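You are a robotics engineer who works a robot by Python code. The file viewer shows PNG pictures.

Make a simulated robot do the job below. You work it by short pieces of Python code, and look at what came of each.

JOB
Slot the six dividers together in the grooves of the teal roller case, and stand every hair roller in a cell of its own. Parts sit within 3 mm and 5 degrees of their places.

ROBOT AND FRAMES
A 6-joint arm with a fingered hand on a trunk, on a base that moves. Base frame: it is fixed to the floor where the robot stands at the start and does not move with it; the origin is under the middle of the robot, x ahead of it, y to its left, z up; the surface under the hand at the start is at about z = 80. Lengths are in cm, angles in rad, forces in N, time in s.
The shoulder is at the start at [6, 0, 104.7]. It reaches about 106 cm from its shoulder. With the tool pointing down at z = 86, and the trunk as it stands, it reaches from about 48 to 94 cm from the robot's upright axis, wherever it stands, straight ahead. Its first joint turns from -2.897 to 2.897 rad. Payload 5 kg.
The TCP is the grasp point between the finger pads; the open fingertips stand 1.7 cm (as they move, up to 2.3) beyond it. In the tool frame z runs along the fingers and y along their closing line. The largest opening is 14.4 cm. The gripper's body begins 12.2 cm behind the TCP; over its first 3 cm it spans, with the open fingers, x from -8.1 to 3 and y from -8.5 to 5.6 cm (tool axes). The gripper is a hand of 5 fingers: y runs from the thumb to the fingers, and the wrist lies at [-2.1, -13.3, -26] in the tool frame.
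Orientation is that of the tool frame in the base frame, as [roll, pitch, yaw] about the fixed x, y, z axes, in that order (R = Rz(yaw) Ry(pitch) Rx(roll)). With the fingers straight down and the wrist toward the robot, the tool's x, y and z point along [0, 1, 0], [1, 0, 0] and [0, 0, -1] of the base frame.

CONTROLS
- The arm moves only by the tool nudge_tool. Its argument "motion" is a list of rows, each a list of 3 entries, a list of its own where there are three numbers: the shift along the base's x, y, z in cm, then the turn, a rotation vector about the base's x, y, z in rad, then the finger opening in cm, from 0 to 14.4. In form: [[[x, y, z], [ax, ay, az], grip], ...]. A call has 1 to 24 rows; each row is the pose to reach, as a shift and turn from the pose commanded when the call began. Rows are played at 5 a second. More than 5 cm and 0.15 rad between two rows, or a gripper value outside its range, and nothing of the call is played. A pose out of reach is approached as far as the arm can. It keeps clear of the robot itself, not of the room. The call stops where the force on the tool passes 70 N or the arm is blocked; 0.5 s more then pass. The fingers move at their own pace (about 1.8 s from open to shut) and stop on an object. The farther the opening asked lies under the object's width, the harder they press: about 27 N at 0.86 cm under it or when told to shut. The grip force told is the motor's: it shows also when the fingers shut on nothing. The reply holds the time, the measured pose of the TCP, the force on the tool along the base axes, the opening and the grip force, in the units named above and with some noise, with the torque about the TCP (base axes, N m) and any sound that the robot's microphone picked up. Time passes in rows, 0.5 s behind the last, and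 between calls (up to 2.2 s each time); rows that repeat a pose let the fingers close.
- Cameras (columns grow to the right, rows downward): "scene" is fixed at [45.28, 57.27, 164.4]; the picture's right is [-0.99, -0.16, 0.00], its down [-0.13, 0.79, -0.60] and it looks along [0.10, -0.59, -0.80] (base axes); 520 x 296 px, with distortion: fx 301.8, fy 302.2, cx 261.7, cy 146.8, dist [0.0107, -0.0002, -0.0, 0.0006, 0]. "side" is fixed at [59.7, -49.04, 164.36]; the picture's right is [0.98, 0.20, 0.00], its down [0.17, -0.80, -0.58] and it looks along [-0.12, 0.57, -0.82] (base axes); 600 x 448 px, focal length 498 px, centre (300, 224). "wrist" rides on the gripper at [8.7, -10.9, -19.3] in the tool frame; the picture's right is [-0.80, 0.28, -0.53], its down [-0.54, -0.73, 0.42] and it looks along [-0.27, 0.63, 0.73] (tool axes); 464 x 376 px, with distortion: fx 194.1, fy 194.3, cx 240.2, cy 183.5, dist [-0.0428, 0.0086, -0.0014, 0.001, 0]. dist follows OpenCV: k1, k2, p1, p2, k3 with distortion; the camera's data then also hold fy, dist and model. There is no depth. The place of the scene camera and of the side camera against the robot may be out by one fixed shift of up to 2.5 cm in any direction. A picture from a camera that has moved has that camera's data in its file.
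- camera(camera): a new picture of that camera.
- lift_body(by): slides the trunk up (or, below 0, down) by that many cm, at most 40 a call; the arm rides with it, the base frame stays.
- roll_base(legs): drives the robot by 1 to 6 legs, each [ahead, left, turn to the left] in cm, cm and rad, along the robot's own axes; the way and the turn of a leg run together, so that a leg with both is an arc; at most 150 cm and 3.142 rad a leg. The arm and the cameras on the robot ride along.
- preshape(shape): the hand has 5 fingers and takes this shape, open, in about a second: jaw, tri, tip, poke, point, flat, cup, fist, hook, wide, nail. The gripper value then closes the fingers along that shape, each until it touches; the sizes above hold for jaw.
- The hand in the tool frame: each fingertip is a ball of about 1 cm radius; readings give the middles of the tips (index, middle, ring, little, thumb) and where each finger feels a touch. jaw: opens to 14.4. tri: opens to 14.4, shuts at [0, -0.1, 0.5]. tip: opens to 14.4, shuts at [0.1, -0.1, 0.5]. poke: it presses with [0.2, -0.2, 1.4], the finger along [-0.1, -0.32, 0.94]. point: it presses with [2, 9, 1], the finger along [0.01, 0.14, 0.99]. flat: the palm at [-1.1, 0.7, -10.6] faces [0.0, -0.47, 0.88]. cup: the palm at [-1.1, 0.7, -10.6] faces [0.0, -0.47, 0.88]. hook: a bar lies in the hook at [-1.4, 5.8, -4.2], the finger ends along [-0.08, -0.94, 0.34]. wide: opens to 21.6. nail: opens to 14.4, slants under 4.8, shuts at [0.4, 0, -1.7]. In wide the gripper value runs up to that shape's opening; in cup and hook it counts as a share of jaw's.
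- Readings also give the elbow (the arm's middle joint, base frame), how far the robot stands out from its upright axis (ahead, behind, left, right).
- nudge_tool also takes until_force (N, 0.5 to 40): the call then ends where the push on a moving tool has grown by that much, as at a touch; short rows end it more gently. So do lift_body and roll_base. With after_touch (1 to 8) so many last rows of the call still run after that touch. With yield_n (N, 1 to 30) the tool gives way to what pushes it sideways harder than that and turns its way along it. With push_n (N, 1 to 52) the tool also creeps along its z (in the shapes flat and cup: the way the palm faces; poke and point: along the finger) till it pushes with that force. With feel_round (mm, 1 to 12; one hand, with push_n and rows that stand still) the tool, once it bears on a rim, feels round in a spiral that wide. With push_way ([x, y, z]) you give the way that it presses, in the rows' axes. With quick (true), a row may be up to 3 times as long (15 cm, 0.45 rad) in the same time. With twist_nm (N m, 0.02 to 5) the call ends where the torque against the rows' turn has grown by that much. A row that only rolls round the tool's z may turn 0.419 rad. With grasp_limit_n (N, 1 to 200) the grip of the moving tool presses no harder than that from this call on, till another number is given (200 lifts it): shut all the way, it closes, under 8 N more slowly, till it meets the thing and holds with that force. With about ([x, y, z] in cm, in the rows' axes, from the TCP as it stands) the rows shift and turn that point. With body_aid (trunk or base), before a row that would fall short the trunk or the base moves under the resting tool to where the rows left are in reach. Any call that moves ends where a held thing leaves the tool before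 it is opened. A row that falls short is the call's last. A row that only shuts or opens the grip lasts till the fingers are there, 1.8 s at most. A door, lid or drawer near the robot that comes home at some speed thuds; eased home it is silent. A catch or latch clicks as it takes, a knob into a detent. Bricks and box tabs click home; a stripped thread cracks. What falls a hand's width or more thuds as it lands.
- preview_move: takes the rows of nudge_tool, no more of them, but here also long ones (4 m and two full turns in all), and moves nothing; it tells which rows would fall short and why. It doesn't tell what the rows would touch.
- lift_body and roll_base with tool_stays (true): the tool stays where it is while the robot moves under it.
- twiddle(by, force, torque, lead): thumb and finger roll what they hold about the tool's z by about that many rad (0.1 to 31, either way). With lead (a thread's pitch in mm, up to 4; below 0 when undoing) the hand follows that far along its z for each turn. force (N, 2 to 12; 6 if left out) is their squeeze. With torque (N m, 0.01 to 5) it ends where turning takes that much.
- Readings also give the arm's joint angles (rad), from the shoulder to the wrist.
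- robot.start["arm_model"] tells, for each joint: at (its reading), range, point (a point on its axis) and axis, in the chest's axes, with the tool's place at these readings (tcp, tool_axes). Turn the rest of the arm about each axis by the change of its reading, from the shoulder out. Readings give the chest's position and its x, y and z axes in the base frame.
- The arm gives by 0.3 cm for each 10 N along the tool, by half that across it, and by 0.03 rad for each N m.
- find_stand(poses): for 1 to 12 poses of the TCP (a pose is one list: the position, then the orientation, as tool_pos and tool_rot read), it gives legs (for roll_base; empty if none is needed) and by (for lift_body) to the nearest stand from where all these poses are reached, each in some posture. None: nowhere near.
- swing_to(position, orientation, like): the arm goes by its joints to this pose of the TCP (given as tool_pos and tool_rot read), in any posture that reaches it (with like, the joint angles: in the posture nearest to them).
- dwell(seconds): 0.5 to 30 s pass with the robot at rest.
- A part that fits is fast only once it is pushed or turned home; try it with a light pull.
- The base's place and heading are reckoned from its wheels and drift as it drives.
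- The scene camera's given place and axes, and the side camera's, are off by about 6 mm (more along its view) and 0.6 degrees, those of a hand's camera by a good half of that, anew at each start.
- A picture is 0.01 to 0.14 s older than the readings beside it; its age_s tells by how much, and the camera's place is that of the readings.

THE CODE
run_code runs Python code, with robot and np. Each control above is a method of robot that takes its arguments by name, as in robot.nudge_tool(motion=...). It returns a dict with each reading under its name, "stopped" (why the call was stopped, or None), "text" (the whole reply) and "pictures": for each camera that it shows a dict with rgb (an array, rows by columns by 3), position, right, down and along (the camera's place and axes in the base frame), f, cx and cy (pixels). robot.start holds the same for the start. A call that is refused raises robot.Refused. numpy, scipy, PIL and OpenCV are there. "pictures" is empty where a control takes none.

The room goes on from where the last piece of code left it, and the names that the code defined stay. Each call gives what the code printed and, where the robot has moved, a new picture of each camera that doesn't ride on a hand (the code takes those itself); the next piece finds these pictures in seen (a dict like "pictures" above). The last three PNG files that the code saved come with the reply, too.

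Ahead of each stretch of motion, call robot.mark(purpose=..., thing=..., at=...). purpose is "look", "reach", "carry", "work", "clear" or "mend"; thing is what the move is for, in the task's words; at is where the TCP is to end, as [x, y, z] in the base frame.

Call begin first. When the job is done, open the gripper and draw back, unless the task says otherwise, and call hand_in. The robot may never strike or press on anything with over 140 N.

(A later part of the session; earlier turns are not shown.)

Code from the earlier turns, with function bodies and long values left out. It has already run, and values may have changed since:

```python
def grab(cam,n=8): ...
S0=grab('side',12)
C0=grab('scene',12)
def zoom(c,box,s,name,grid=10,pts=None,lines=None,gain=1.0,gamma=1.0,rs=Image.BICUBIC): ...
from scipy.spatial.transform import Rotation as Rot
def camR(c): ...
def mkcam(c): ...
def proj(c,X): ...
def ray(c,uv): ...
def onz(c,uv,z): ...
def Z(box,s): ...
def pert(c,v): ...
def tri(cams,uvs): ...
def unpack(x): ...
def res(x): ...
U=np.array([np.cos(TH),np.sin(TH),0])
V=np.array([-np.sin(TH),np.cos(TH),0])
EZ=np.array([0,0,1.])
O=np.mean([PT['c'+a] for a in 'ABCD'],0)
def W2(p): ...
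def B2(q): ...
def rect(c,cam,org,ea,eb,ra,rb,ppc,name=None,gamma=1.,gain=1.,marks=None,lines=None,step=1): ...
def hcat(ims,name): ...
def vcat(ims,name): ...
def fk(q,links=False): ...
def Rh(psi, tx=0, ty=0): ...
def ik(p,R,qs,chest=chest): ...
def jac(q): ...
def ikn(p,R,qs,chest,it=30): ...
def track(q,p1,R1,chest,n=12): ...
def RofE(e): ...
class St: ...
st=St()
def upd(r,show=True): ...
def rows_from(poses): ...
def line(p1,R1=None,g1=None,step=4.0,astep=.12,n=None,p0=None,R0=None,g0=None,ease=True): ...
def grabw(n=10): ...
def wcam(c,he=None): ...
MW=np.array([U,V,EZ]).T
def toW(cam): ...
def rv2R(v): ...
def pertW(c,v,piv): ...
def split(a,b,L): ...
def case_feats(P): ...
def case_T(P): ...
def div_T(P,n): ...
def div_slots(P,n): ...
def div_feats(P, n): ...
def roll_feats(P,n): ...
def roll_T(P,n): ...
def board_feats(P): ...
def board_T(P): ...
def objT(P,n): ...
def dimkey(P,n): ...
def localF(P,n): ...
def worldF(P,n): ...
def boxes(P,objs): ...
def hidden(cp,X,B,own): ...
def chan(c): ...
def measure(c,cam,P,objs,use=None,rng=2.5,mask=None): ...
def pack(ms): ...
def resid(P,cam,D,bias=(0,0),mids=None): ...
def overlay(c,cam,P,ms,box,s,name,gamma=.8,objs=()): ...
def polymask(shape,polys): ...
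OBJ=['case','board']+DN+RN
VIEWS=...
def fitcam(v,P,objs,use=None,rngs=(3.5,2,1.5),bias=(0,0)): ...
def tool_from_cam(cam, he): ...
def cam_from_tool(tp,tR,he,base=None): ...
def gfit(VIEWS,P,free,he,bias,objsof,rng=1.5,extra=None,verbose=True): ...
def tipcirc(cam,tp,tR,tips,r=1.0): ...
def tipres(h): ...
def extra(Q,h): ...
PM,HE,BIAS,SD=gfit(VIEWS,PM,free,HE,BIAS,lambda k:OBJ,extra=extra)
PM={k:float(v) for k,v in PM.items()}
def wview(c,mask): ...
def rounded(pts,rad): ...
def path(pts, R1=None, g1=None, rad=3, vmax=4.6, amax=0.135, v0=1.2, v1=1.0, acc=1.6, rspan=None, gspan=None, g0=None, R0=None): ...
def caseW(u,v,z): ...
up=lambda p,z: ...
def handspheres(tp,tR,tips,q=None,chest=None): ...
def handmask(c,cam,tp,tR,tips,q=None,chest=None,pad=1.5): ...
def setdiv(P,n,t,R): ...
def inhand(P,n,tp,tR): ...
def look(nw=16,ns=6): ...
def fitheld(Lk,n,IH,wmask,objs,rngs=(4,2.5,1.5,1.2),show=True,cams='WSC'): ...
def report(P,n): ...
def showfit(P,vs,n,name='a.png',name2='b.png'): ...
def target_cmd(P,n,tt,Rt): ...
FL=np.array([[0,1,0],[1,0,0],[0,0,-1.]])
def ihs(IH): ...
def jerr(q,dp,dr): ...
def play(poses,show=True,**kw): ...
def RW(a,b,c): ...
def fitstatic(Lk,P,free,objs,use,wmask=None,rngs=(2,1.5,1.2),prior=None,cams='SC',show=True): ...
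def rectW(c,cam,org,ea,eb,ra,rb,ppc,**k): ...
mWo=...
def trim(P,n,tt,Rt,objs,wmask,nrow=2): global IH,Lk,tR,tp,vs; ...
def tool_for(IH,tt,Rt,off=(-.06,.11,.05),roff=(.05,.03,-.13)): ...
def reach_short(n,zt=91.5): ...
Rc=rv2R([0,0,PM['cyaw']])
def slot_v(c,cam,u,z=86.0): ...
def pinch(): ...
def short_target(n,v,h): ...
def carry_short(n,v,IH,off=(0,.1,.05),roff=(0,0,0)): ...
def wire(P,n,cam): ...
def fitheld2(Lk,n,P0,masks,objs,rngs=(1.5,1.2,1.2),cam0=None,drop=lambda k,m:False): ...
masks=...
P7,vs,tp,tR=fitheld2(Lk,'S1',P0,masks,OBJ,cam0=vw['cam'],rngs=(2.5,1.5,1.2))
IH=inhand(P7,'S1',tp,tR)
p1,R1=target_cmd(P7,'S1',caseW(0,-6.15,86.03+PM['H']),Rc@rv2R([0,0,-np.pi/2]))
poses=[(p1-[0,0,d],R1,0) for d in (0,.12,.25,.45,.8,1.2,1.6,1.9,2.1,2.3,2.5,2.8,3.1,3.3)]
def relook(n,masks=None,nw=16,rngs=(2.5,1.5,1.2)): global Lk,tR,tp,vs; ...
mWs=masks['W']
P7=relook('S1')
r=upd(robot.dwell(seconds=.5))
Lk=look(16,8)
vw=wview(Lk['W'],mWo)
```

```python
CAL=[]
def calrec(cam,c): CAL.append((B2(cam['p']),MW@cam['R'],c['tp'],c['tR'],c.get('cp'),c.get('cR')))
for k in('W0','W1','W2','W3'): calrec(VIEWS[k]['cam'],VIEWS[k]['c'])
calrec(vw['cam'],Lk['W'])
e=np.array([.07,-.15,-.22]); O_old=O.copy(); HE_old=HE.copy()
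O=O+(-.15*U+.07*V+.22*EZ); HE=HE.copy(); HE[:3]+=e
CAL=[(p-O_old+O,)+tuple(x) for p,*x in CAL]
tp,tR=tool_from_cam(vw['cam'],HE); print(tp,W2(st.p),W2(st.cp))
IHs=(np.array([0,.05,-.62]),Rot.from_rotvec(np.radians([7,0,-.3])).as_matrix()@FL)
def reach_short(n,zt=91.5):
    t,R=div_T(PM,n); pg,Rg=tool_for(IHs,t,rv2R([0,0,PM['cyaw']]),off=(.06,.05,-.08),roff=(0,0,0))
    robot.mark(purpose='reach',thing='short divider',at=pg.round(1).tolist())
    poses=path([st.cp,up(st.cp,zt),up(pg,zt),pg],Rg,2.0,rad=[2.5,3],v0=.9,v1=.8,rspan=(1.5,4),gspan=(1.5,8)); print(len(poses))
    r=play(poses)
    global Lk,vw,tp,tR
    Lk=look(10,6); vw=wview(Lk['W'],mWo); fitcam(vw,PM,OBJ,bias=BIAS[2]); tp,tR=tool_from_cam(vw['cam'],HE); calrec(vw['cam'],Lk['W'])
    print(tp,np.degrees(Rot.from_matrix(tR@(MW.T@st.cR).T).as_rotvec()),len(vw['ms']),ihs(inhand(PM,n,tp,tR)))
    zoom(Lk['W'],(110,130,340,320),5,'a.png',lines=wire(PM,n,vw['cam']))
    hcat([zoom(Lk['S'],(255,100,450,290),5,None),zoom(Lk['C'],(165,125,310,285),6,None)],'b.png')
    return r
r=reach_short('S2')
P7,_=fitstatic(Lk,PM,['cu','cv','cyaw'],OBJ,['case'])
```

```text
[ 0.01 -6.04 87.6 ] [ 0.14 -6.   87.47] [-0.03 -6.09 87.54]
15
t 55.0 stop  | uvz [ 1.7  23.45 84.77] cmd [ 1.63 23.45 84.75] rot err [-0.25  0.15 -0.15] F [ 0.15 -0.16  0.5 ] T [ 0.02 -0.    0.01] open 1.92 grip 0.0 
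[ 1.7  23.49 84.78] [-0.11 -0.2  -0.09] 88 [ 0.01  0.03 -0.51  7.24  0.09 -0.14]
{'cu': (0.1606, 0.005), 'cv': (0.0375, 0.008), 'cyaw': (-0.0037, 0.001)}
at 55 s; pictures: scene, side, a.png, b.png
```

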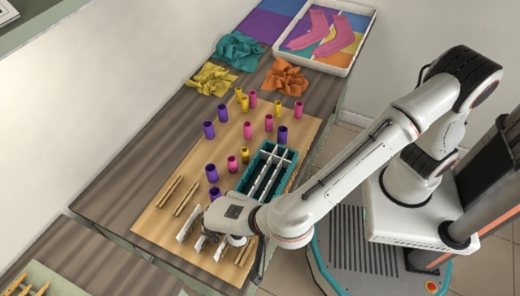

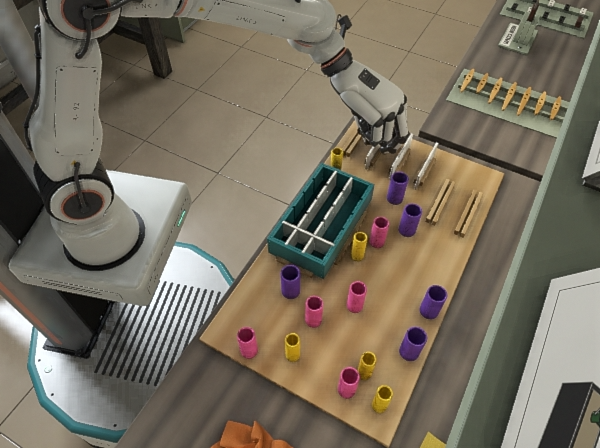

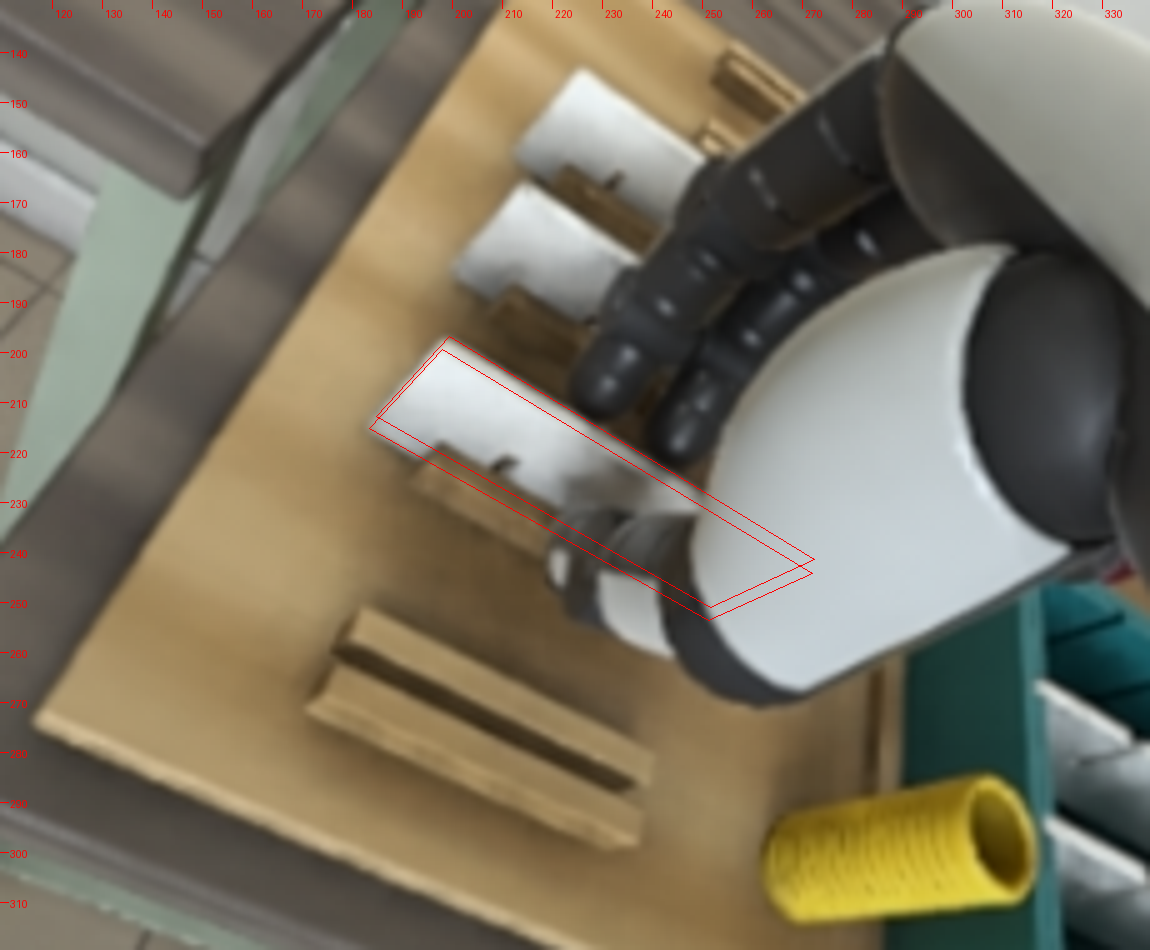

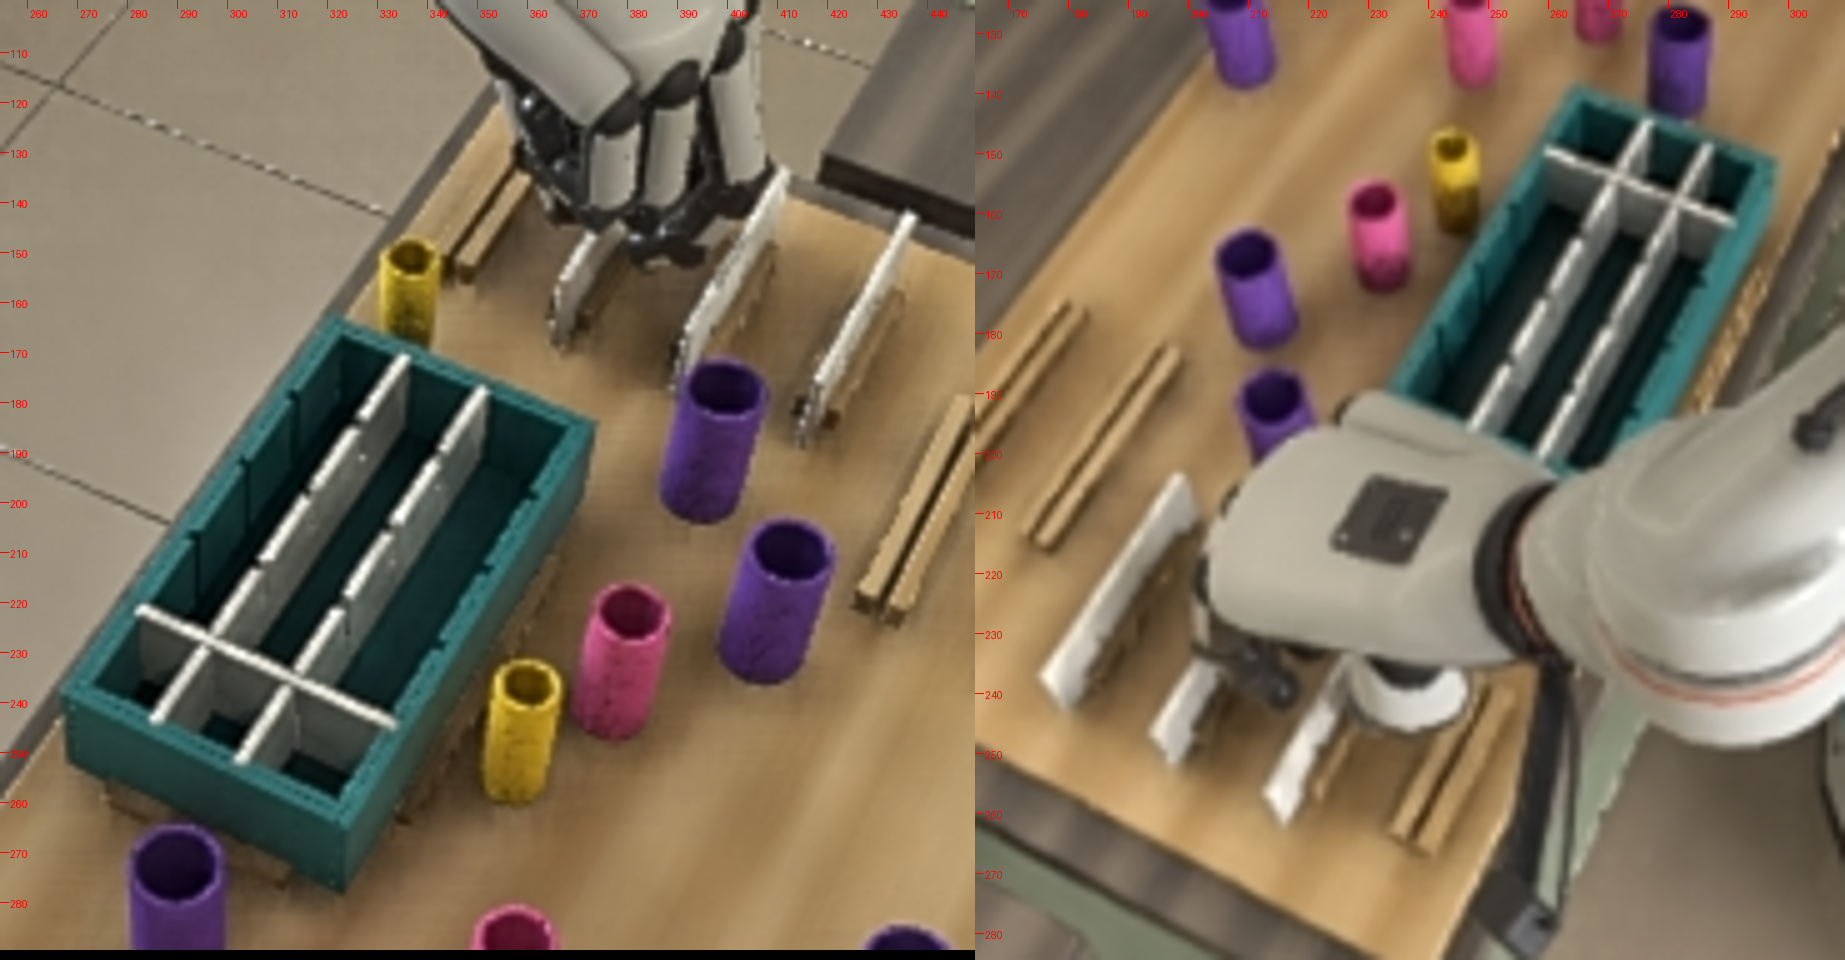

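```python
def updcase(P7):
    global Rc
    rel={n:(case_T(PM)[1].T@(div_T(PM,n)[0]-case_T(PM)[0]),case_T(PM)[1].T@div_T(PM,n)[1]) for n in PLACED}
    PM.update({k:P7[k] for k in('cu','cv','cyaw')}); Rc=rv2R([0,0,PM['cyaw']])
    for n,(t,R) in rel.items(): setdiv(PM,n,caseW(*t),Rc@R)
PLACED=['L1','L2','S1']; updcase(P7)
def pinch(dz=0):
    p=st.cp-[0,0,dz]
    r=play([(p,st.cR,st.g),(p,st.cR,0)] if dz else [(p,st.cR,0)]); print(r['fingertips'],r.get('touch'))
    assert r['grip_force']>15 and r['touch'][4] is not None and r['touch'][0] is not None
    return r
def carry_short(n,v,IH,off=(0,.08,0),roff=(0,0,0),h=1.1):
    ph,Rv=tool_for(IH,*short_target(n,v,h),off=off,roff=roff)
    robot.mark(purpose='carry',thing='short divider',at=(ph-[0,0,2.5+h]).round(1).tolist())
    pre=[(st.cp+[0,0,d],st.cR,0) for d in(.3,.8,1.5)]
    poses=pre+path([pre[-1][0],up(st.cp,93.7),up(ph,93.7),ph],Rv,rad=[2.2,2.0],v0=1,v1=.6,rspan=(3,1.5)); print(len(poses))
    pv=robot.preview_move(motion=rows_from(poses)); assert 'every row is in reach' in pv['text'],pv['text']
    r=play(poses); r=upd(robot.dwell(seconds=.5),False); print(r['fingertips'],r['touch'],r['mean force']); return r
pinch(.15)
IH=(np.array([0,.05,-.66]),IHs[1])
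r=carry_short('S2',6.15,IH)
P7=relook('S2',rngs=(4,2.5,1.5,1.2)); calrec(vs['W']['cam'],Lk['W'])
```

```text
t 56.5 stop  | uvz [ 1.65 23.47 84.53] cmd [ 1.63 23.45 84.6 ] rot err [-0.13  0.15 -0.15] F [ 0.05 -0.51 -0.2 ] T [ 0.03  0.01 -0.05] open 0.11 grip 27.4 
[[1.19, 0.8, 0.58], [-1.34, 0.93, 0.47], [-3.57, -1.0, -8.23], [-5.08, -1.08, -9.1], [-0.03, -1.24, 0.45]] [[1.2, -0.02, 0.42], [-1.27, 0.07, 0.48], None, None, [-0.07, -0.32, 0.46]]
18
t 60.6 stop  | uvz [ 0.35  6.24 90.95] cmd [ 0.18  6.14 90.8 ] rot err [ 0.14  0.09 -0.12] F [ 0.76 -0.08 -0.4 ] T [0.03 0.01 0.03] open 0.08 grip 27.0 
[[1.19, 0.8, 0.58], [-1.19, 0.89, 0.36], [-3.63, -0.62, -9.3], [-5.17, -0.87, -9.98], [-0.02, -1.07, 0.31]] [[1.12, 0.14, 0.55], [-1.29, 0.05, 0.34], None, None, [-0.03, -0.28, 0.45]] [-0.2, 0.14, -0.33]
tool by vision [ 0.29  6.17 90.94] n {'W': 9, 'S': 5, 'C': 11}
   bot+ [-5.474, 6.057, 86.942]
   bot- [5.482, 6.548, 86.841]
   top+ [-5.433, 6.043, 91.321]
   top- [5.523, 6.533, 91.219]
   lean (about u,v) deg [0.19 0.54] yaw rel 92.56
sd [0.03 0.04 0.04] [0.31 0.64 0.45]
[ 0.06  0.19 -0.31  7.16  0.83 -2.86]
at 61 s; pictures: scene, side, a.png, b.png
```

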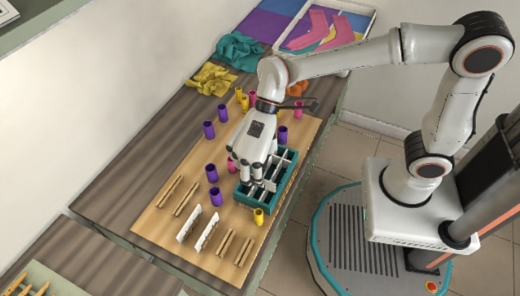

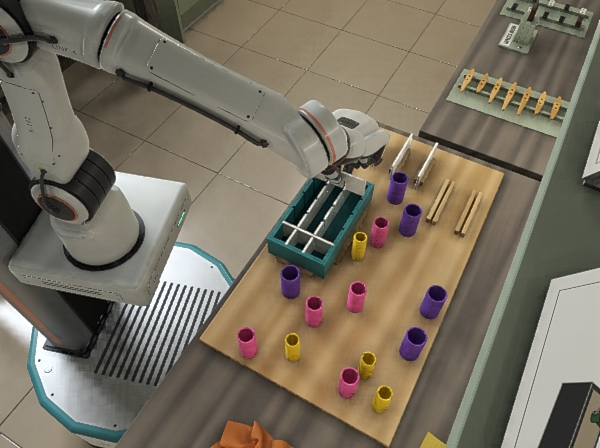

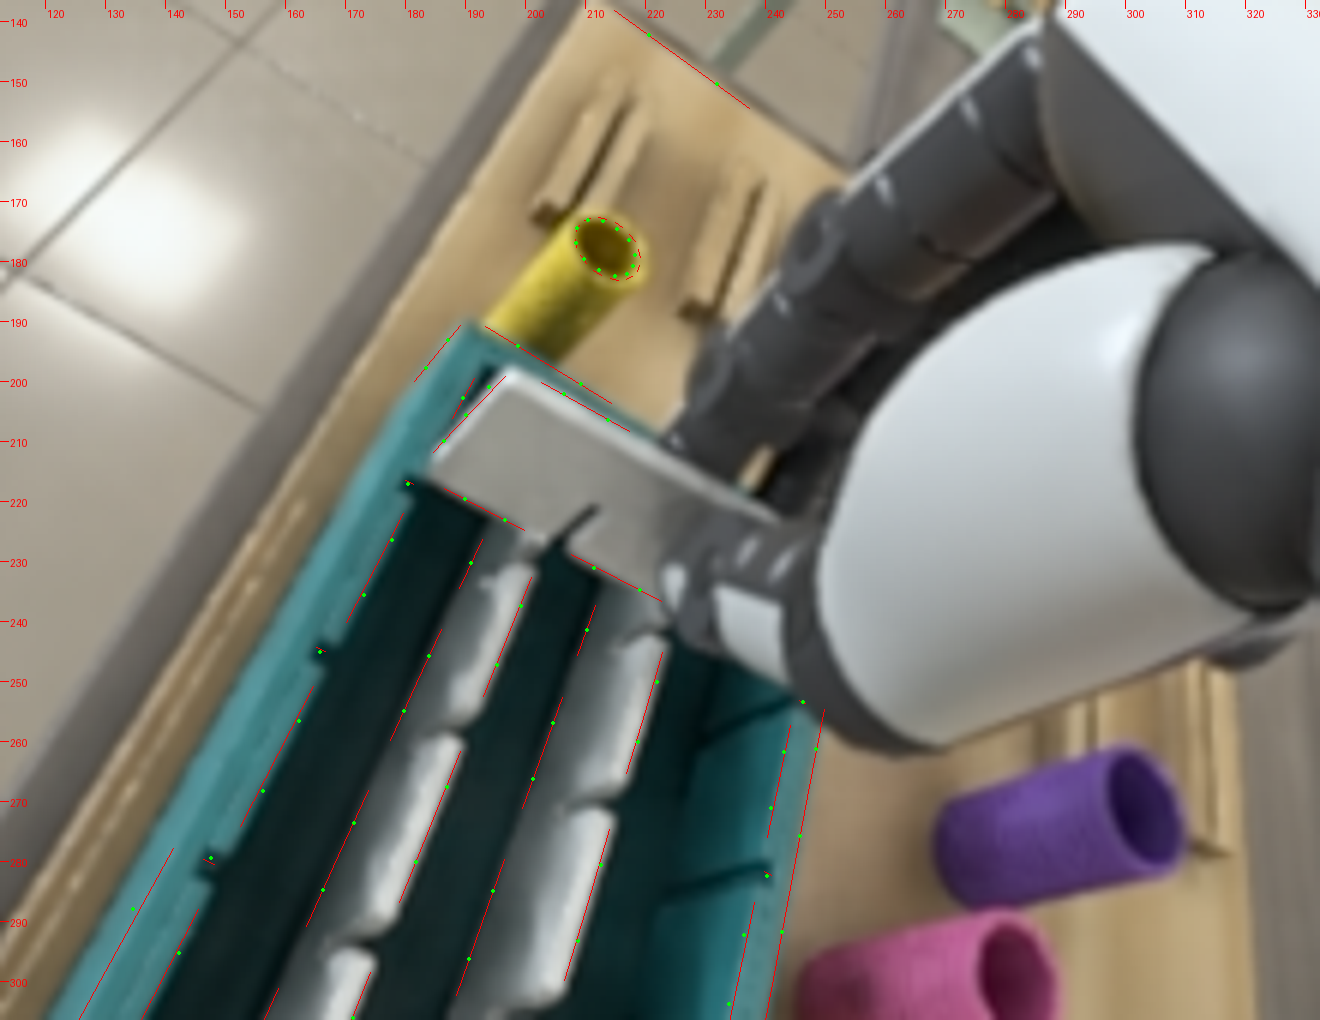

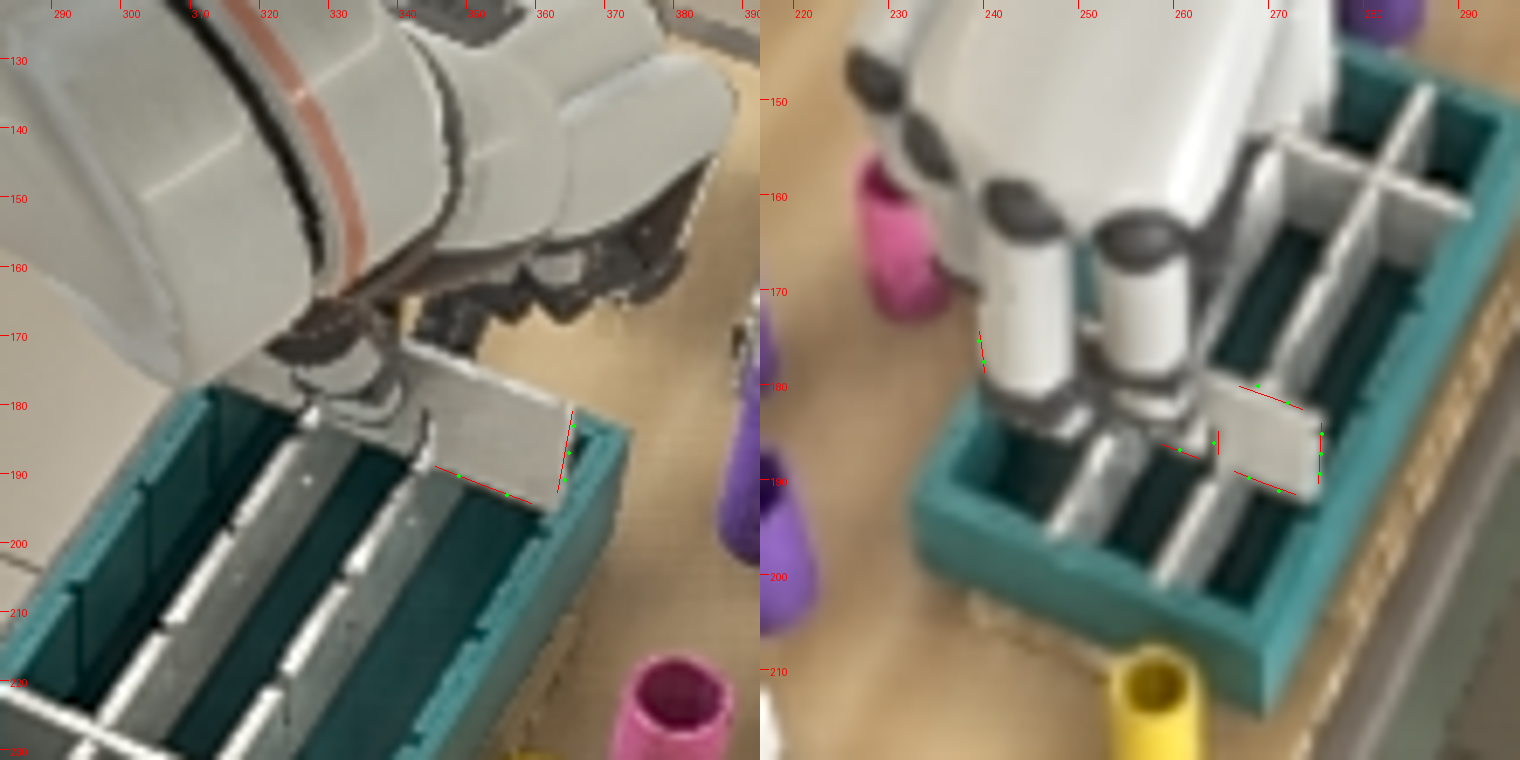

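```python
IH=inhand(P7,'S2',tp,tR)
mk=dict(S=polymask(S0['rgb'].shape,[[(280,120),(400,120),(400,169),(352,169),(341,168),(340,188),(324,183),(323,172),(308,178),(280,170)]]),
        C=polymask(C0['rgb'].shape,[[(225,130),(270,130),(266,170),(263,178),(262,186),(225,186)]]))
P7,vs,tp,tR=fitheld2(Lk,'S2',P7,dict(mk,W=mWs),OBJ,cam0=vs['W']['cam']); IH=inhand(P7,'S2',tp,tR); print(ihs(IH))
p1,R1=target_cmd(P7,'S2',*short_target('S2',6.15,.22)); print(W2(p1)-W2(st.cp))
r=play(line(p1,R1,n=2,ease=False)+[(p1,R1,0)])
sh=lambda m,dx,dy:np.roll(m,(dy,dx),(0,1))
P7=relook('S2',dict(S=sh(mk['S'],0,2),C=sh(mk['C'],0,1)))
```

```text
tool by vision [ 0.28  6.18 90.95] n {'W': 9, 'S': 10, 'C': 8}
   bot+ [-5.494, 6.063, 86.971]
   bot- [5.456, 6.62, 86.719]
   top+ [-5.393, 6.04, 91.348]
   top- [5.558, 6.597, 91.096]
   lean (about u,v) deg [0.31 1.33] yaw rel 92.91
sd [0.04 0.05 0.06] [0.28 0.86 0.7 ]
[ 0.02  0.21 -0.25  7.    1.63 -3.17]
[-0.08 -0.17 -0.64]
t 62.4 stop  | uvz [ 0.16  6.12 90.24] cmd [ 0.1   5.97 90.17] rot err [-0.09 -0.17 -0.15] F [-0.35  0.1   0.4 ] T [ 0.04  0.02 -0.01] open 0.0 grip 26.4 
tool by vision [ 0.12  6.   90.29] n {'W': 8, 'S': 10, 'C': 8}
   bot+ [-5.56, 6.118, 86.213]
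   bot- [5.406, 6.236, 86.145]
   top+ [-5.533, 6.101, 90.591]
   top- [5.434, 6.22, 90.523]
   lean (about u,v) deg [0.21 0.36] yaw rel 90.62
sd [0.02 0.03 0.04] [0.29 0.49 0.38]
[-0.01  0.23 -0.24  6.77  2.3  -3.72]
at 62 s; pictures: scene, side, a.png, b.png
```

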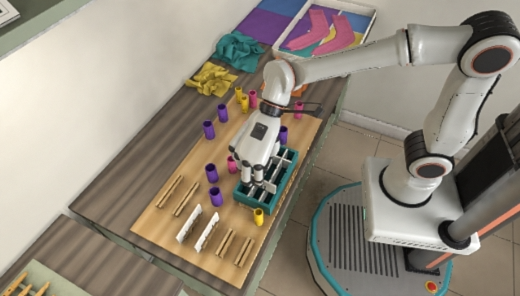

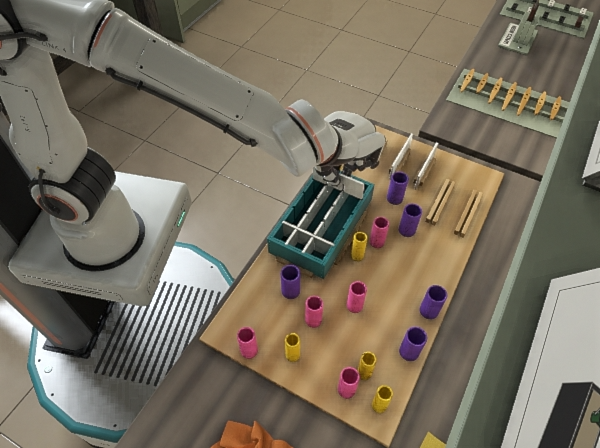

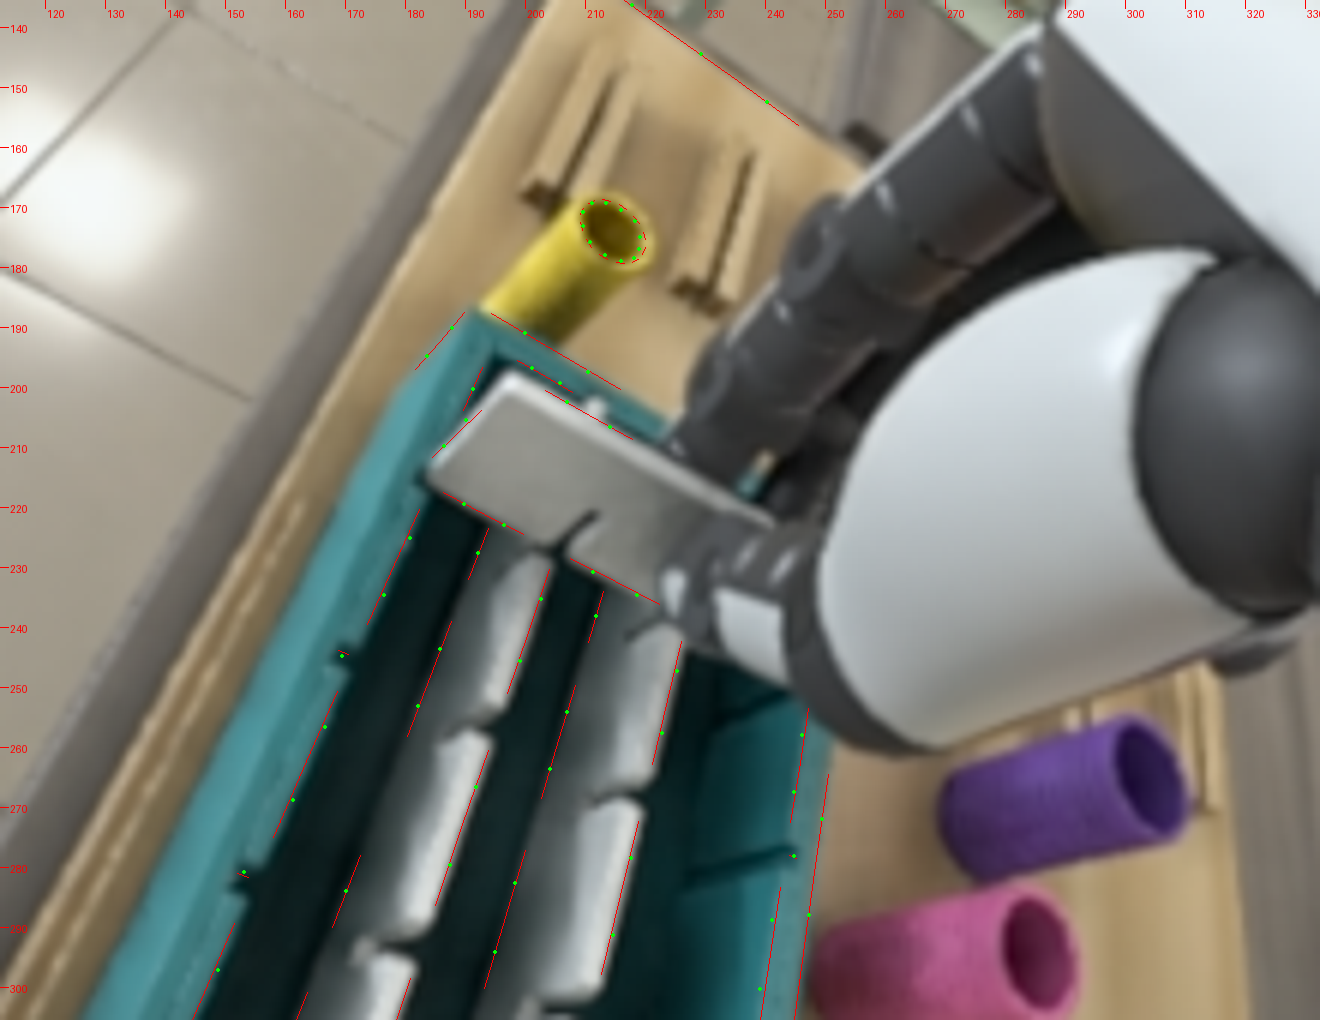

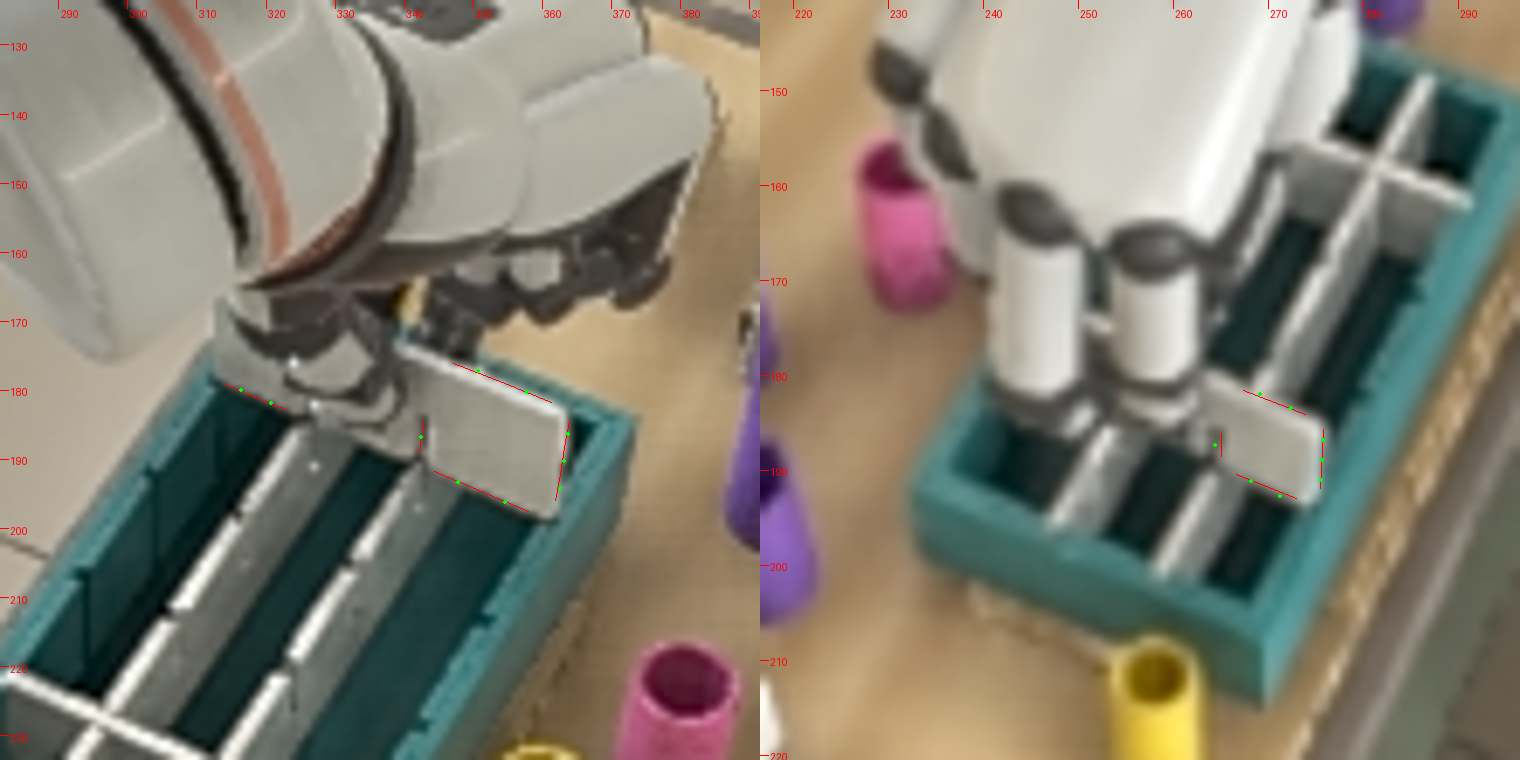

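```python
def insert_short(P,n,v,zend=87.45):
    global IH
    IH=inhand(P,n,tp,tR)
    p1,R1=target_cmd(P,n,*short_target(n,v,.2)); print(W2(p1)-W2(st.cp))
    tot=tp[2]+(p1[2]-st.cp[2])-zend; print(tot)
    robot.mark(purpose='work',thing='short divider',at=(p1-[0,0,tot]).round(1).tolist())
    poses=[(p1-[0,0,d],R1,0) for d in (0,.12,.25,.45,.8,1.2,1.6,2.0,2.25,2.45,tot-.15,tot)]
    r=play(poses,until_force=4); print(r['fingertips'],r['touch']); return r
r=insert_short(P7,'S2',6.15)
P7=relook('S2',dict(S=sh(mk['S'],0,9),C=sh(mk['C'],0,6)))
```

```text
[ 0.05 -0.01  0.01]
2.8479929117968794
t 64.3 stop stopped in row 7: the force on the tool changed by as much as was aske | uvz [ 0.29  5.98 89.4 ] cmd [ 0.15  5.96 89.4 ] rot err [ 0.06  0.13 -0.04] F [-0.38 -0.12  0.9 ] T [-0.01 -0.11 -0.02] open 0.0 grip 27.1 
[[1.19, 0.8, 0.58], [-1.19, 0.89, 0.36], [-3.63, -0.62, -9.3], [-5.17, -0.87, -9.98], [-0.05, -1.13, 0.41]] [[1.14, 0.07, 0.49], [-1.22, 0.13, 0.33], None, None, [0.06, -0.32, 0.38]]
tool by vision [ 0.17  6.02 89.53] n {'W': 7, 'S': 6, 'C': 6}
   bot+ [-5.553, 6.059, 85.4]
   bot- [5.413, 6.245, 85.398]
   top+ [-5.553, 6.132, 89.778]
   top- [5.413, 6.318, 89.776]
   lean (about u,v) deg [-0.95 -0.  ] yaw rel 90.97
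sd [0.02 0.04 0.05] [0.28 0.77 0.6 ]
[ 0.07  0.27 -0.22  7.79  2.01 -4.56]
at 64 s; pictures: scene, side, a.png, b.png
```

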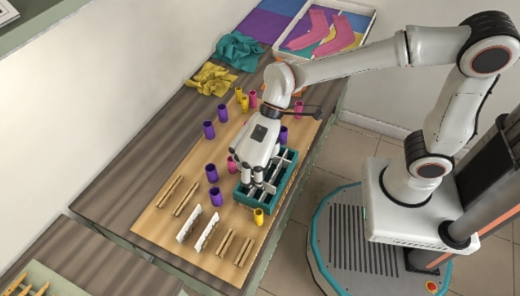

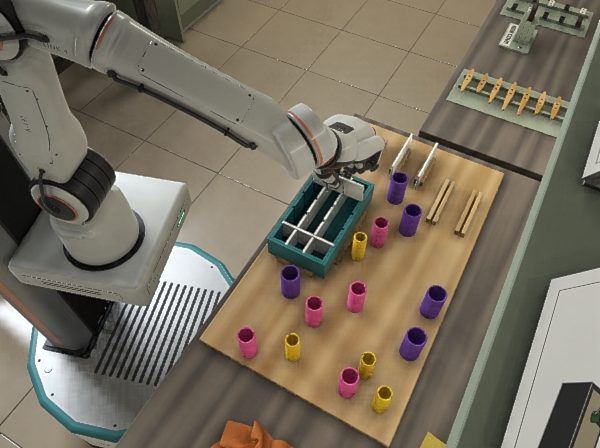

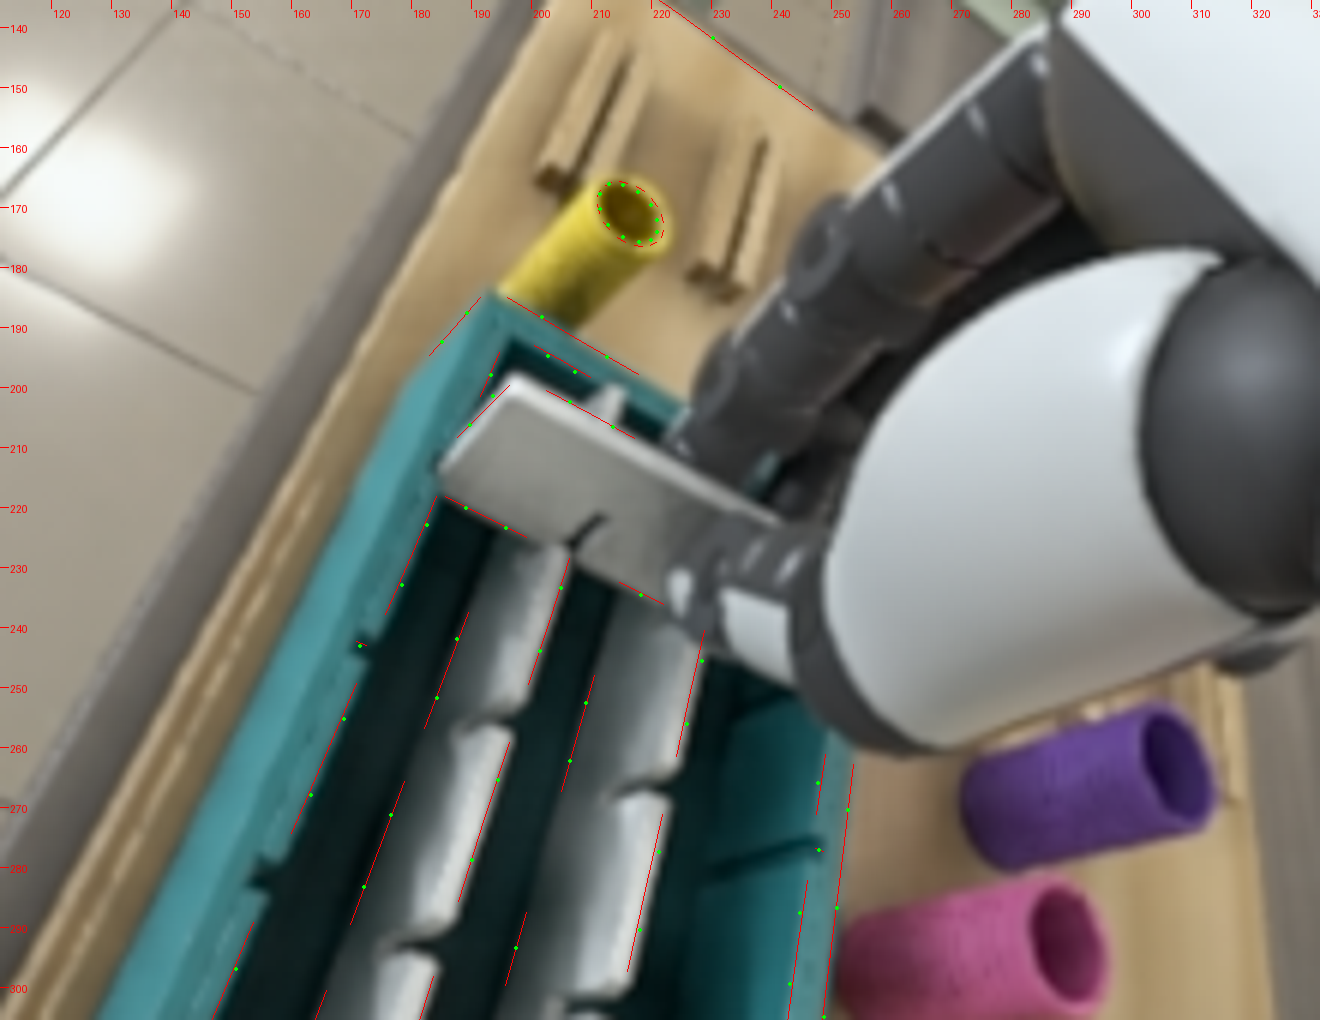

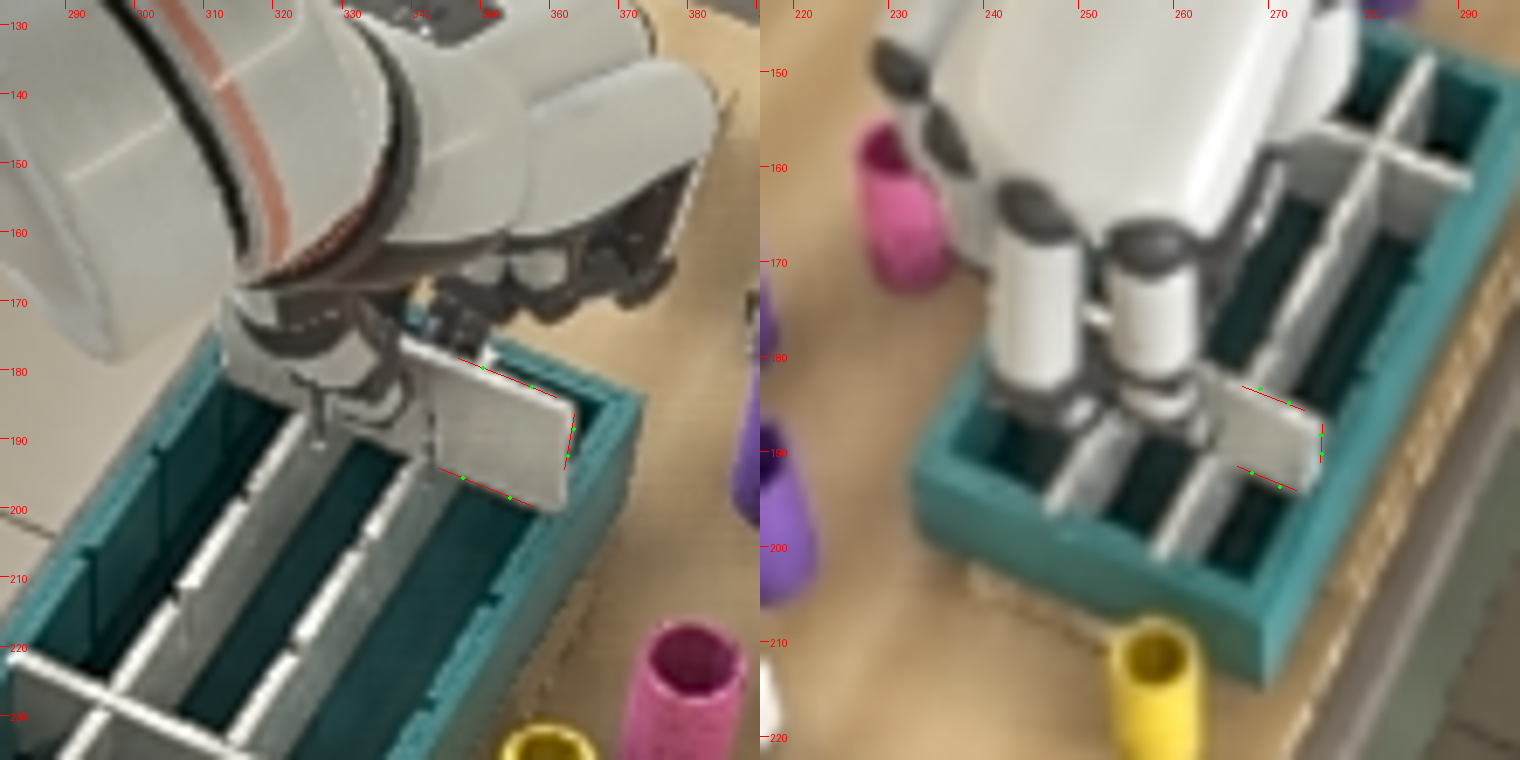

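```python
def continue_short(P,n,v,zend=87.45,F=5):
    global IH
    IH=inhand(P,n,tp,tR); t,R=div_T(P,n); tt,Rt=short_target(n,v,0); tt[2]=t[2]+.03
    p1,R1=target_cmd(P,n,tt,Rt); print(W2(p1)-W2(st.cp))
    tot=tp[2]+(p1[2]-st.cp[2])-zend; print(tot)
    ds=[d for d in (0,.15,.4,.8,1.2,1.5,1.75,2.0,2.25) if d<tot-.25]+[tot-.15,tot]
    r=play([(p1-[0,0,d],R1,0) for d in ds],until_force=F); print(r['fingertips'],r['touch']); return r
r=continue_short(P7,'S2',6.15)
P7=relook('S2',dict(S=sh(mk['S'],0,9),C=sh(mk['C'],0,5)))
```

```text
[ 0.07 -0.07  0.03]
2.1047639164077623
t 65.6 stop stopped in row 4: the force on the tool changed by as much as was aske | uvz [ 0.22  6.   89.51] cmd [ 0.21  5.89 89.51] rot err [-0.16 -0.09  0.15] F [-1.85 -0.46  1.1 ] T [-0.03 -0.02 -0.01] open 0.0 grip 27.0 
[[1.19, 0.8, 0.58], [-1.19, 0.89, 0.36], [-3.63, -0.62, -9.3], [-5.17, -0.87, -9.98], [0.01, -1.11, 0.35]] [[1.07, 0.03, 0.52], [-1.17, 0.18, 0.28], None, None, [0.04, -0.31, 0.42]]
tool by vision [ 0.17  5.95 89.5 ] n {'W': 7, 'S': 6, 'C': 6}
   bot+ [-5.532, 6.095, 85.37]
   bot- [5.434, 6.071, 85.509]
   top+ [-5.588, 6.094, 89.748]
   top- [5.379, 6.071, 89.887]
   lean (about u,v) deg [ 0.01 -0.73] yaw rel 89.88
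sd [0.02 0.04 0.04] [0.28 0.67 0.49]
[ 0.09  0.2  -0.3   7.36  1.55 -4.48]
at 66 s; pictures: scene, side, a.png, b.png
```

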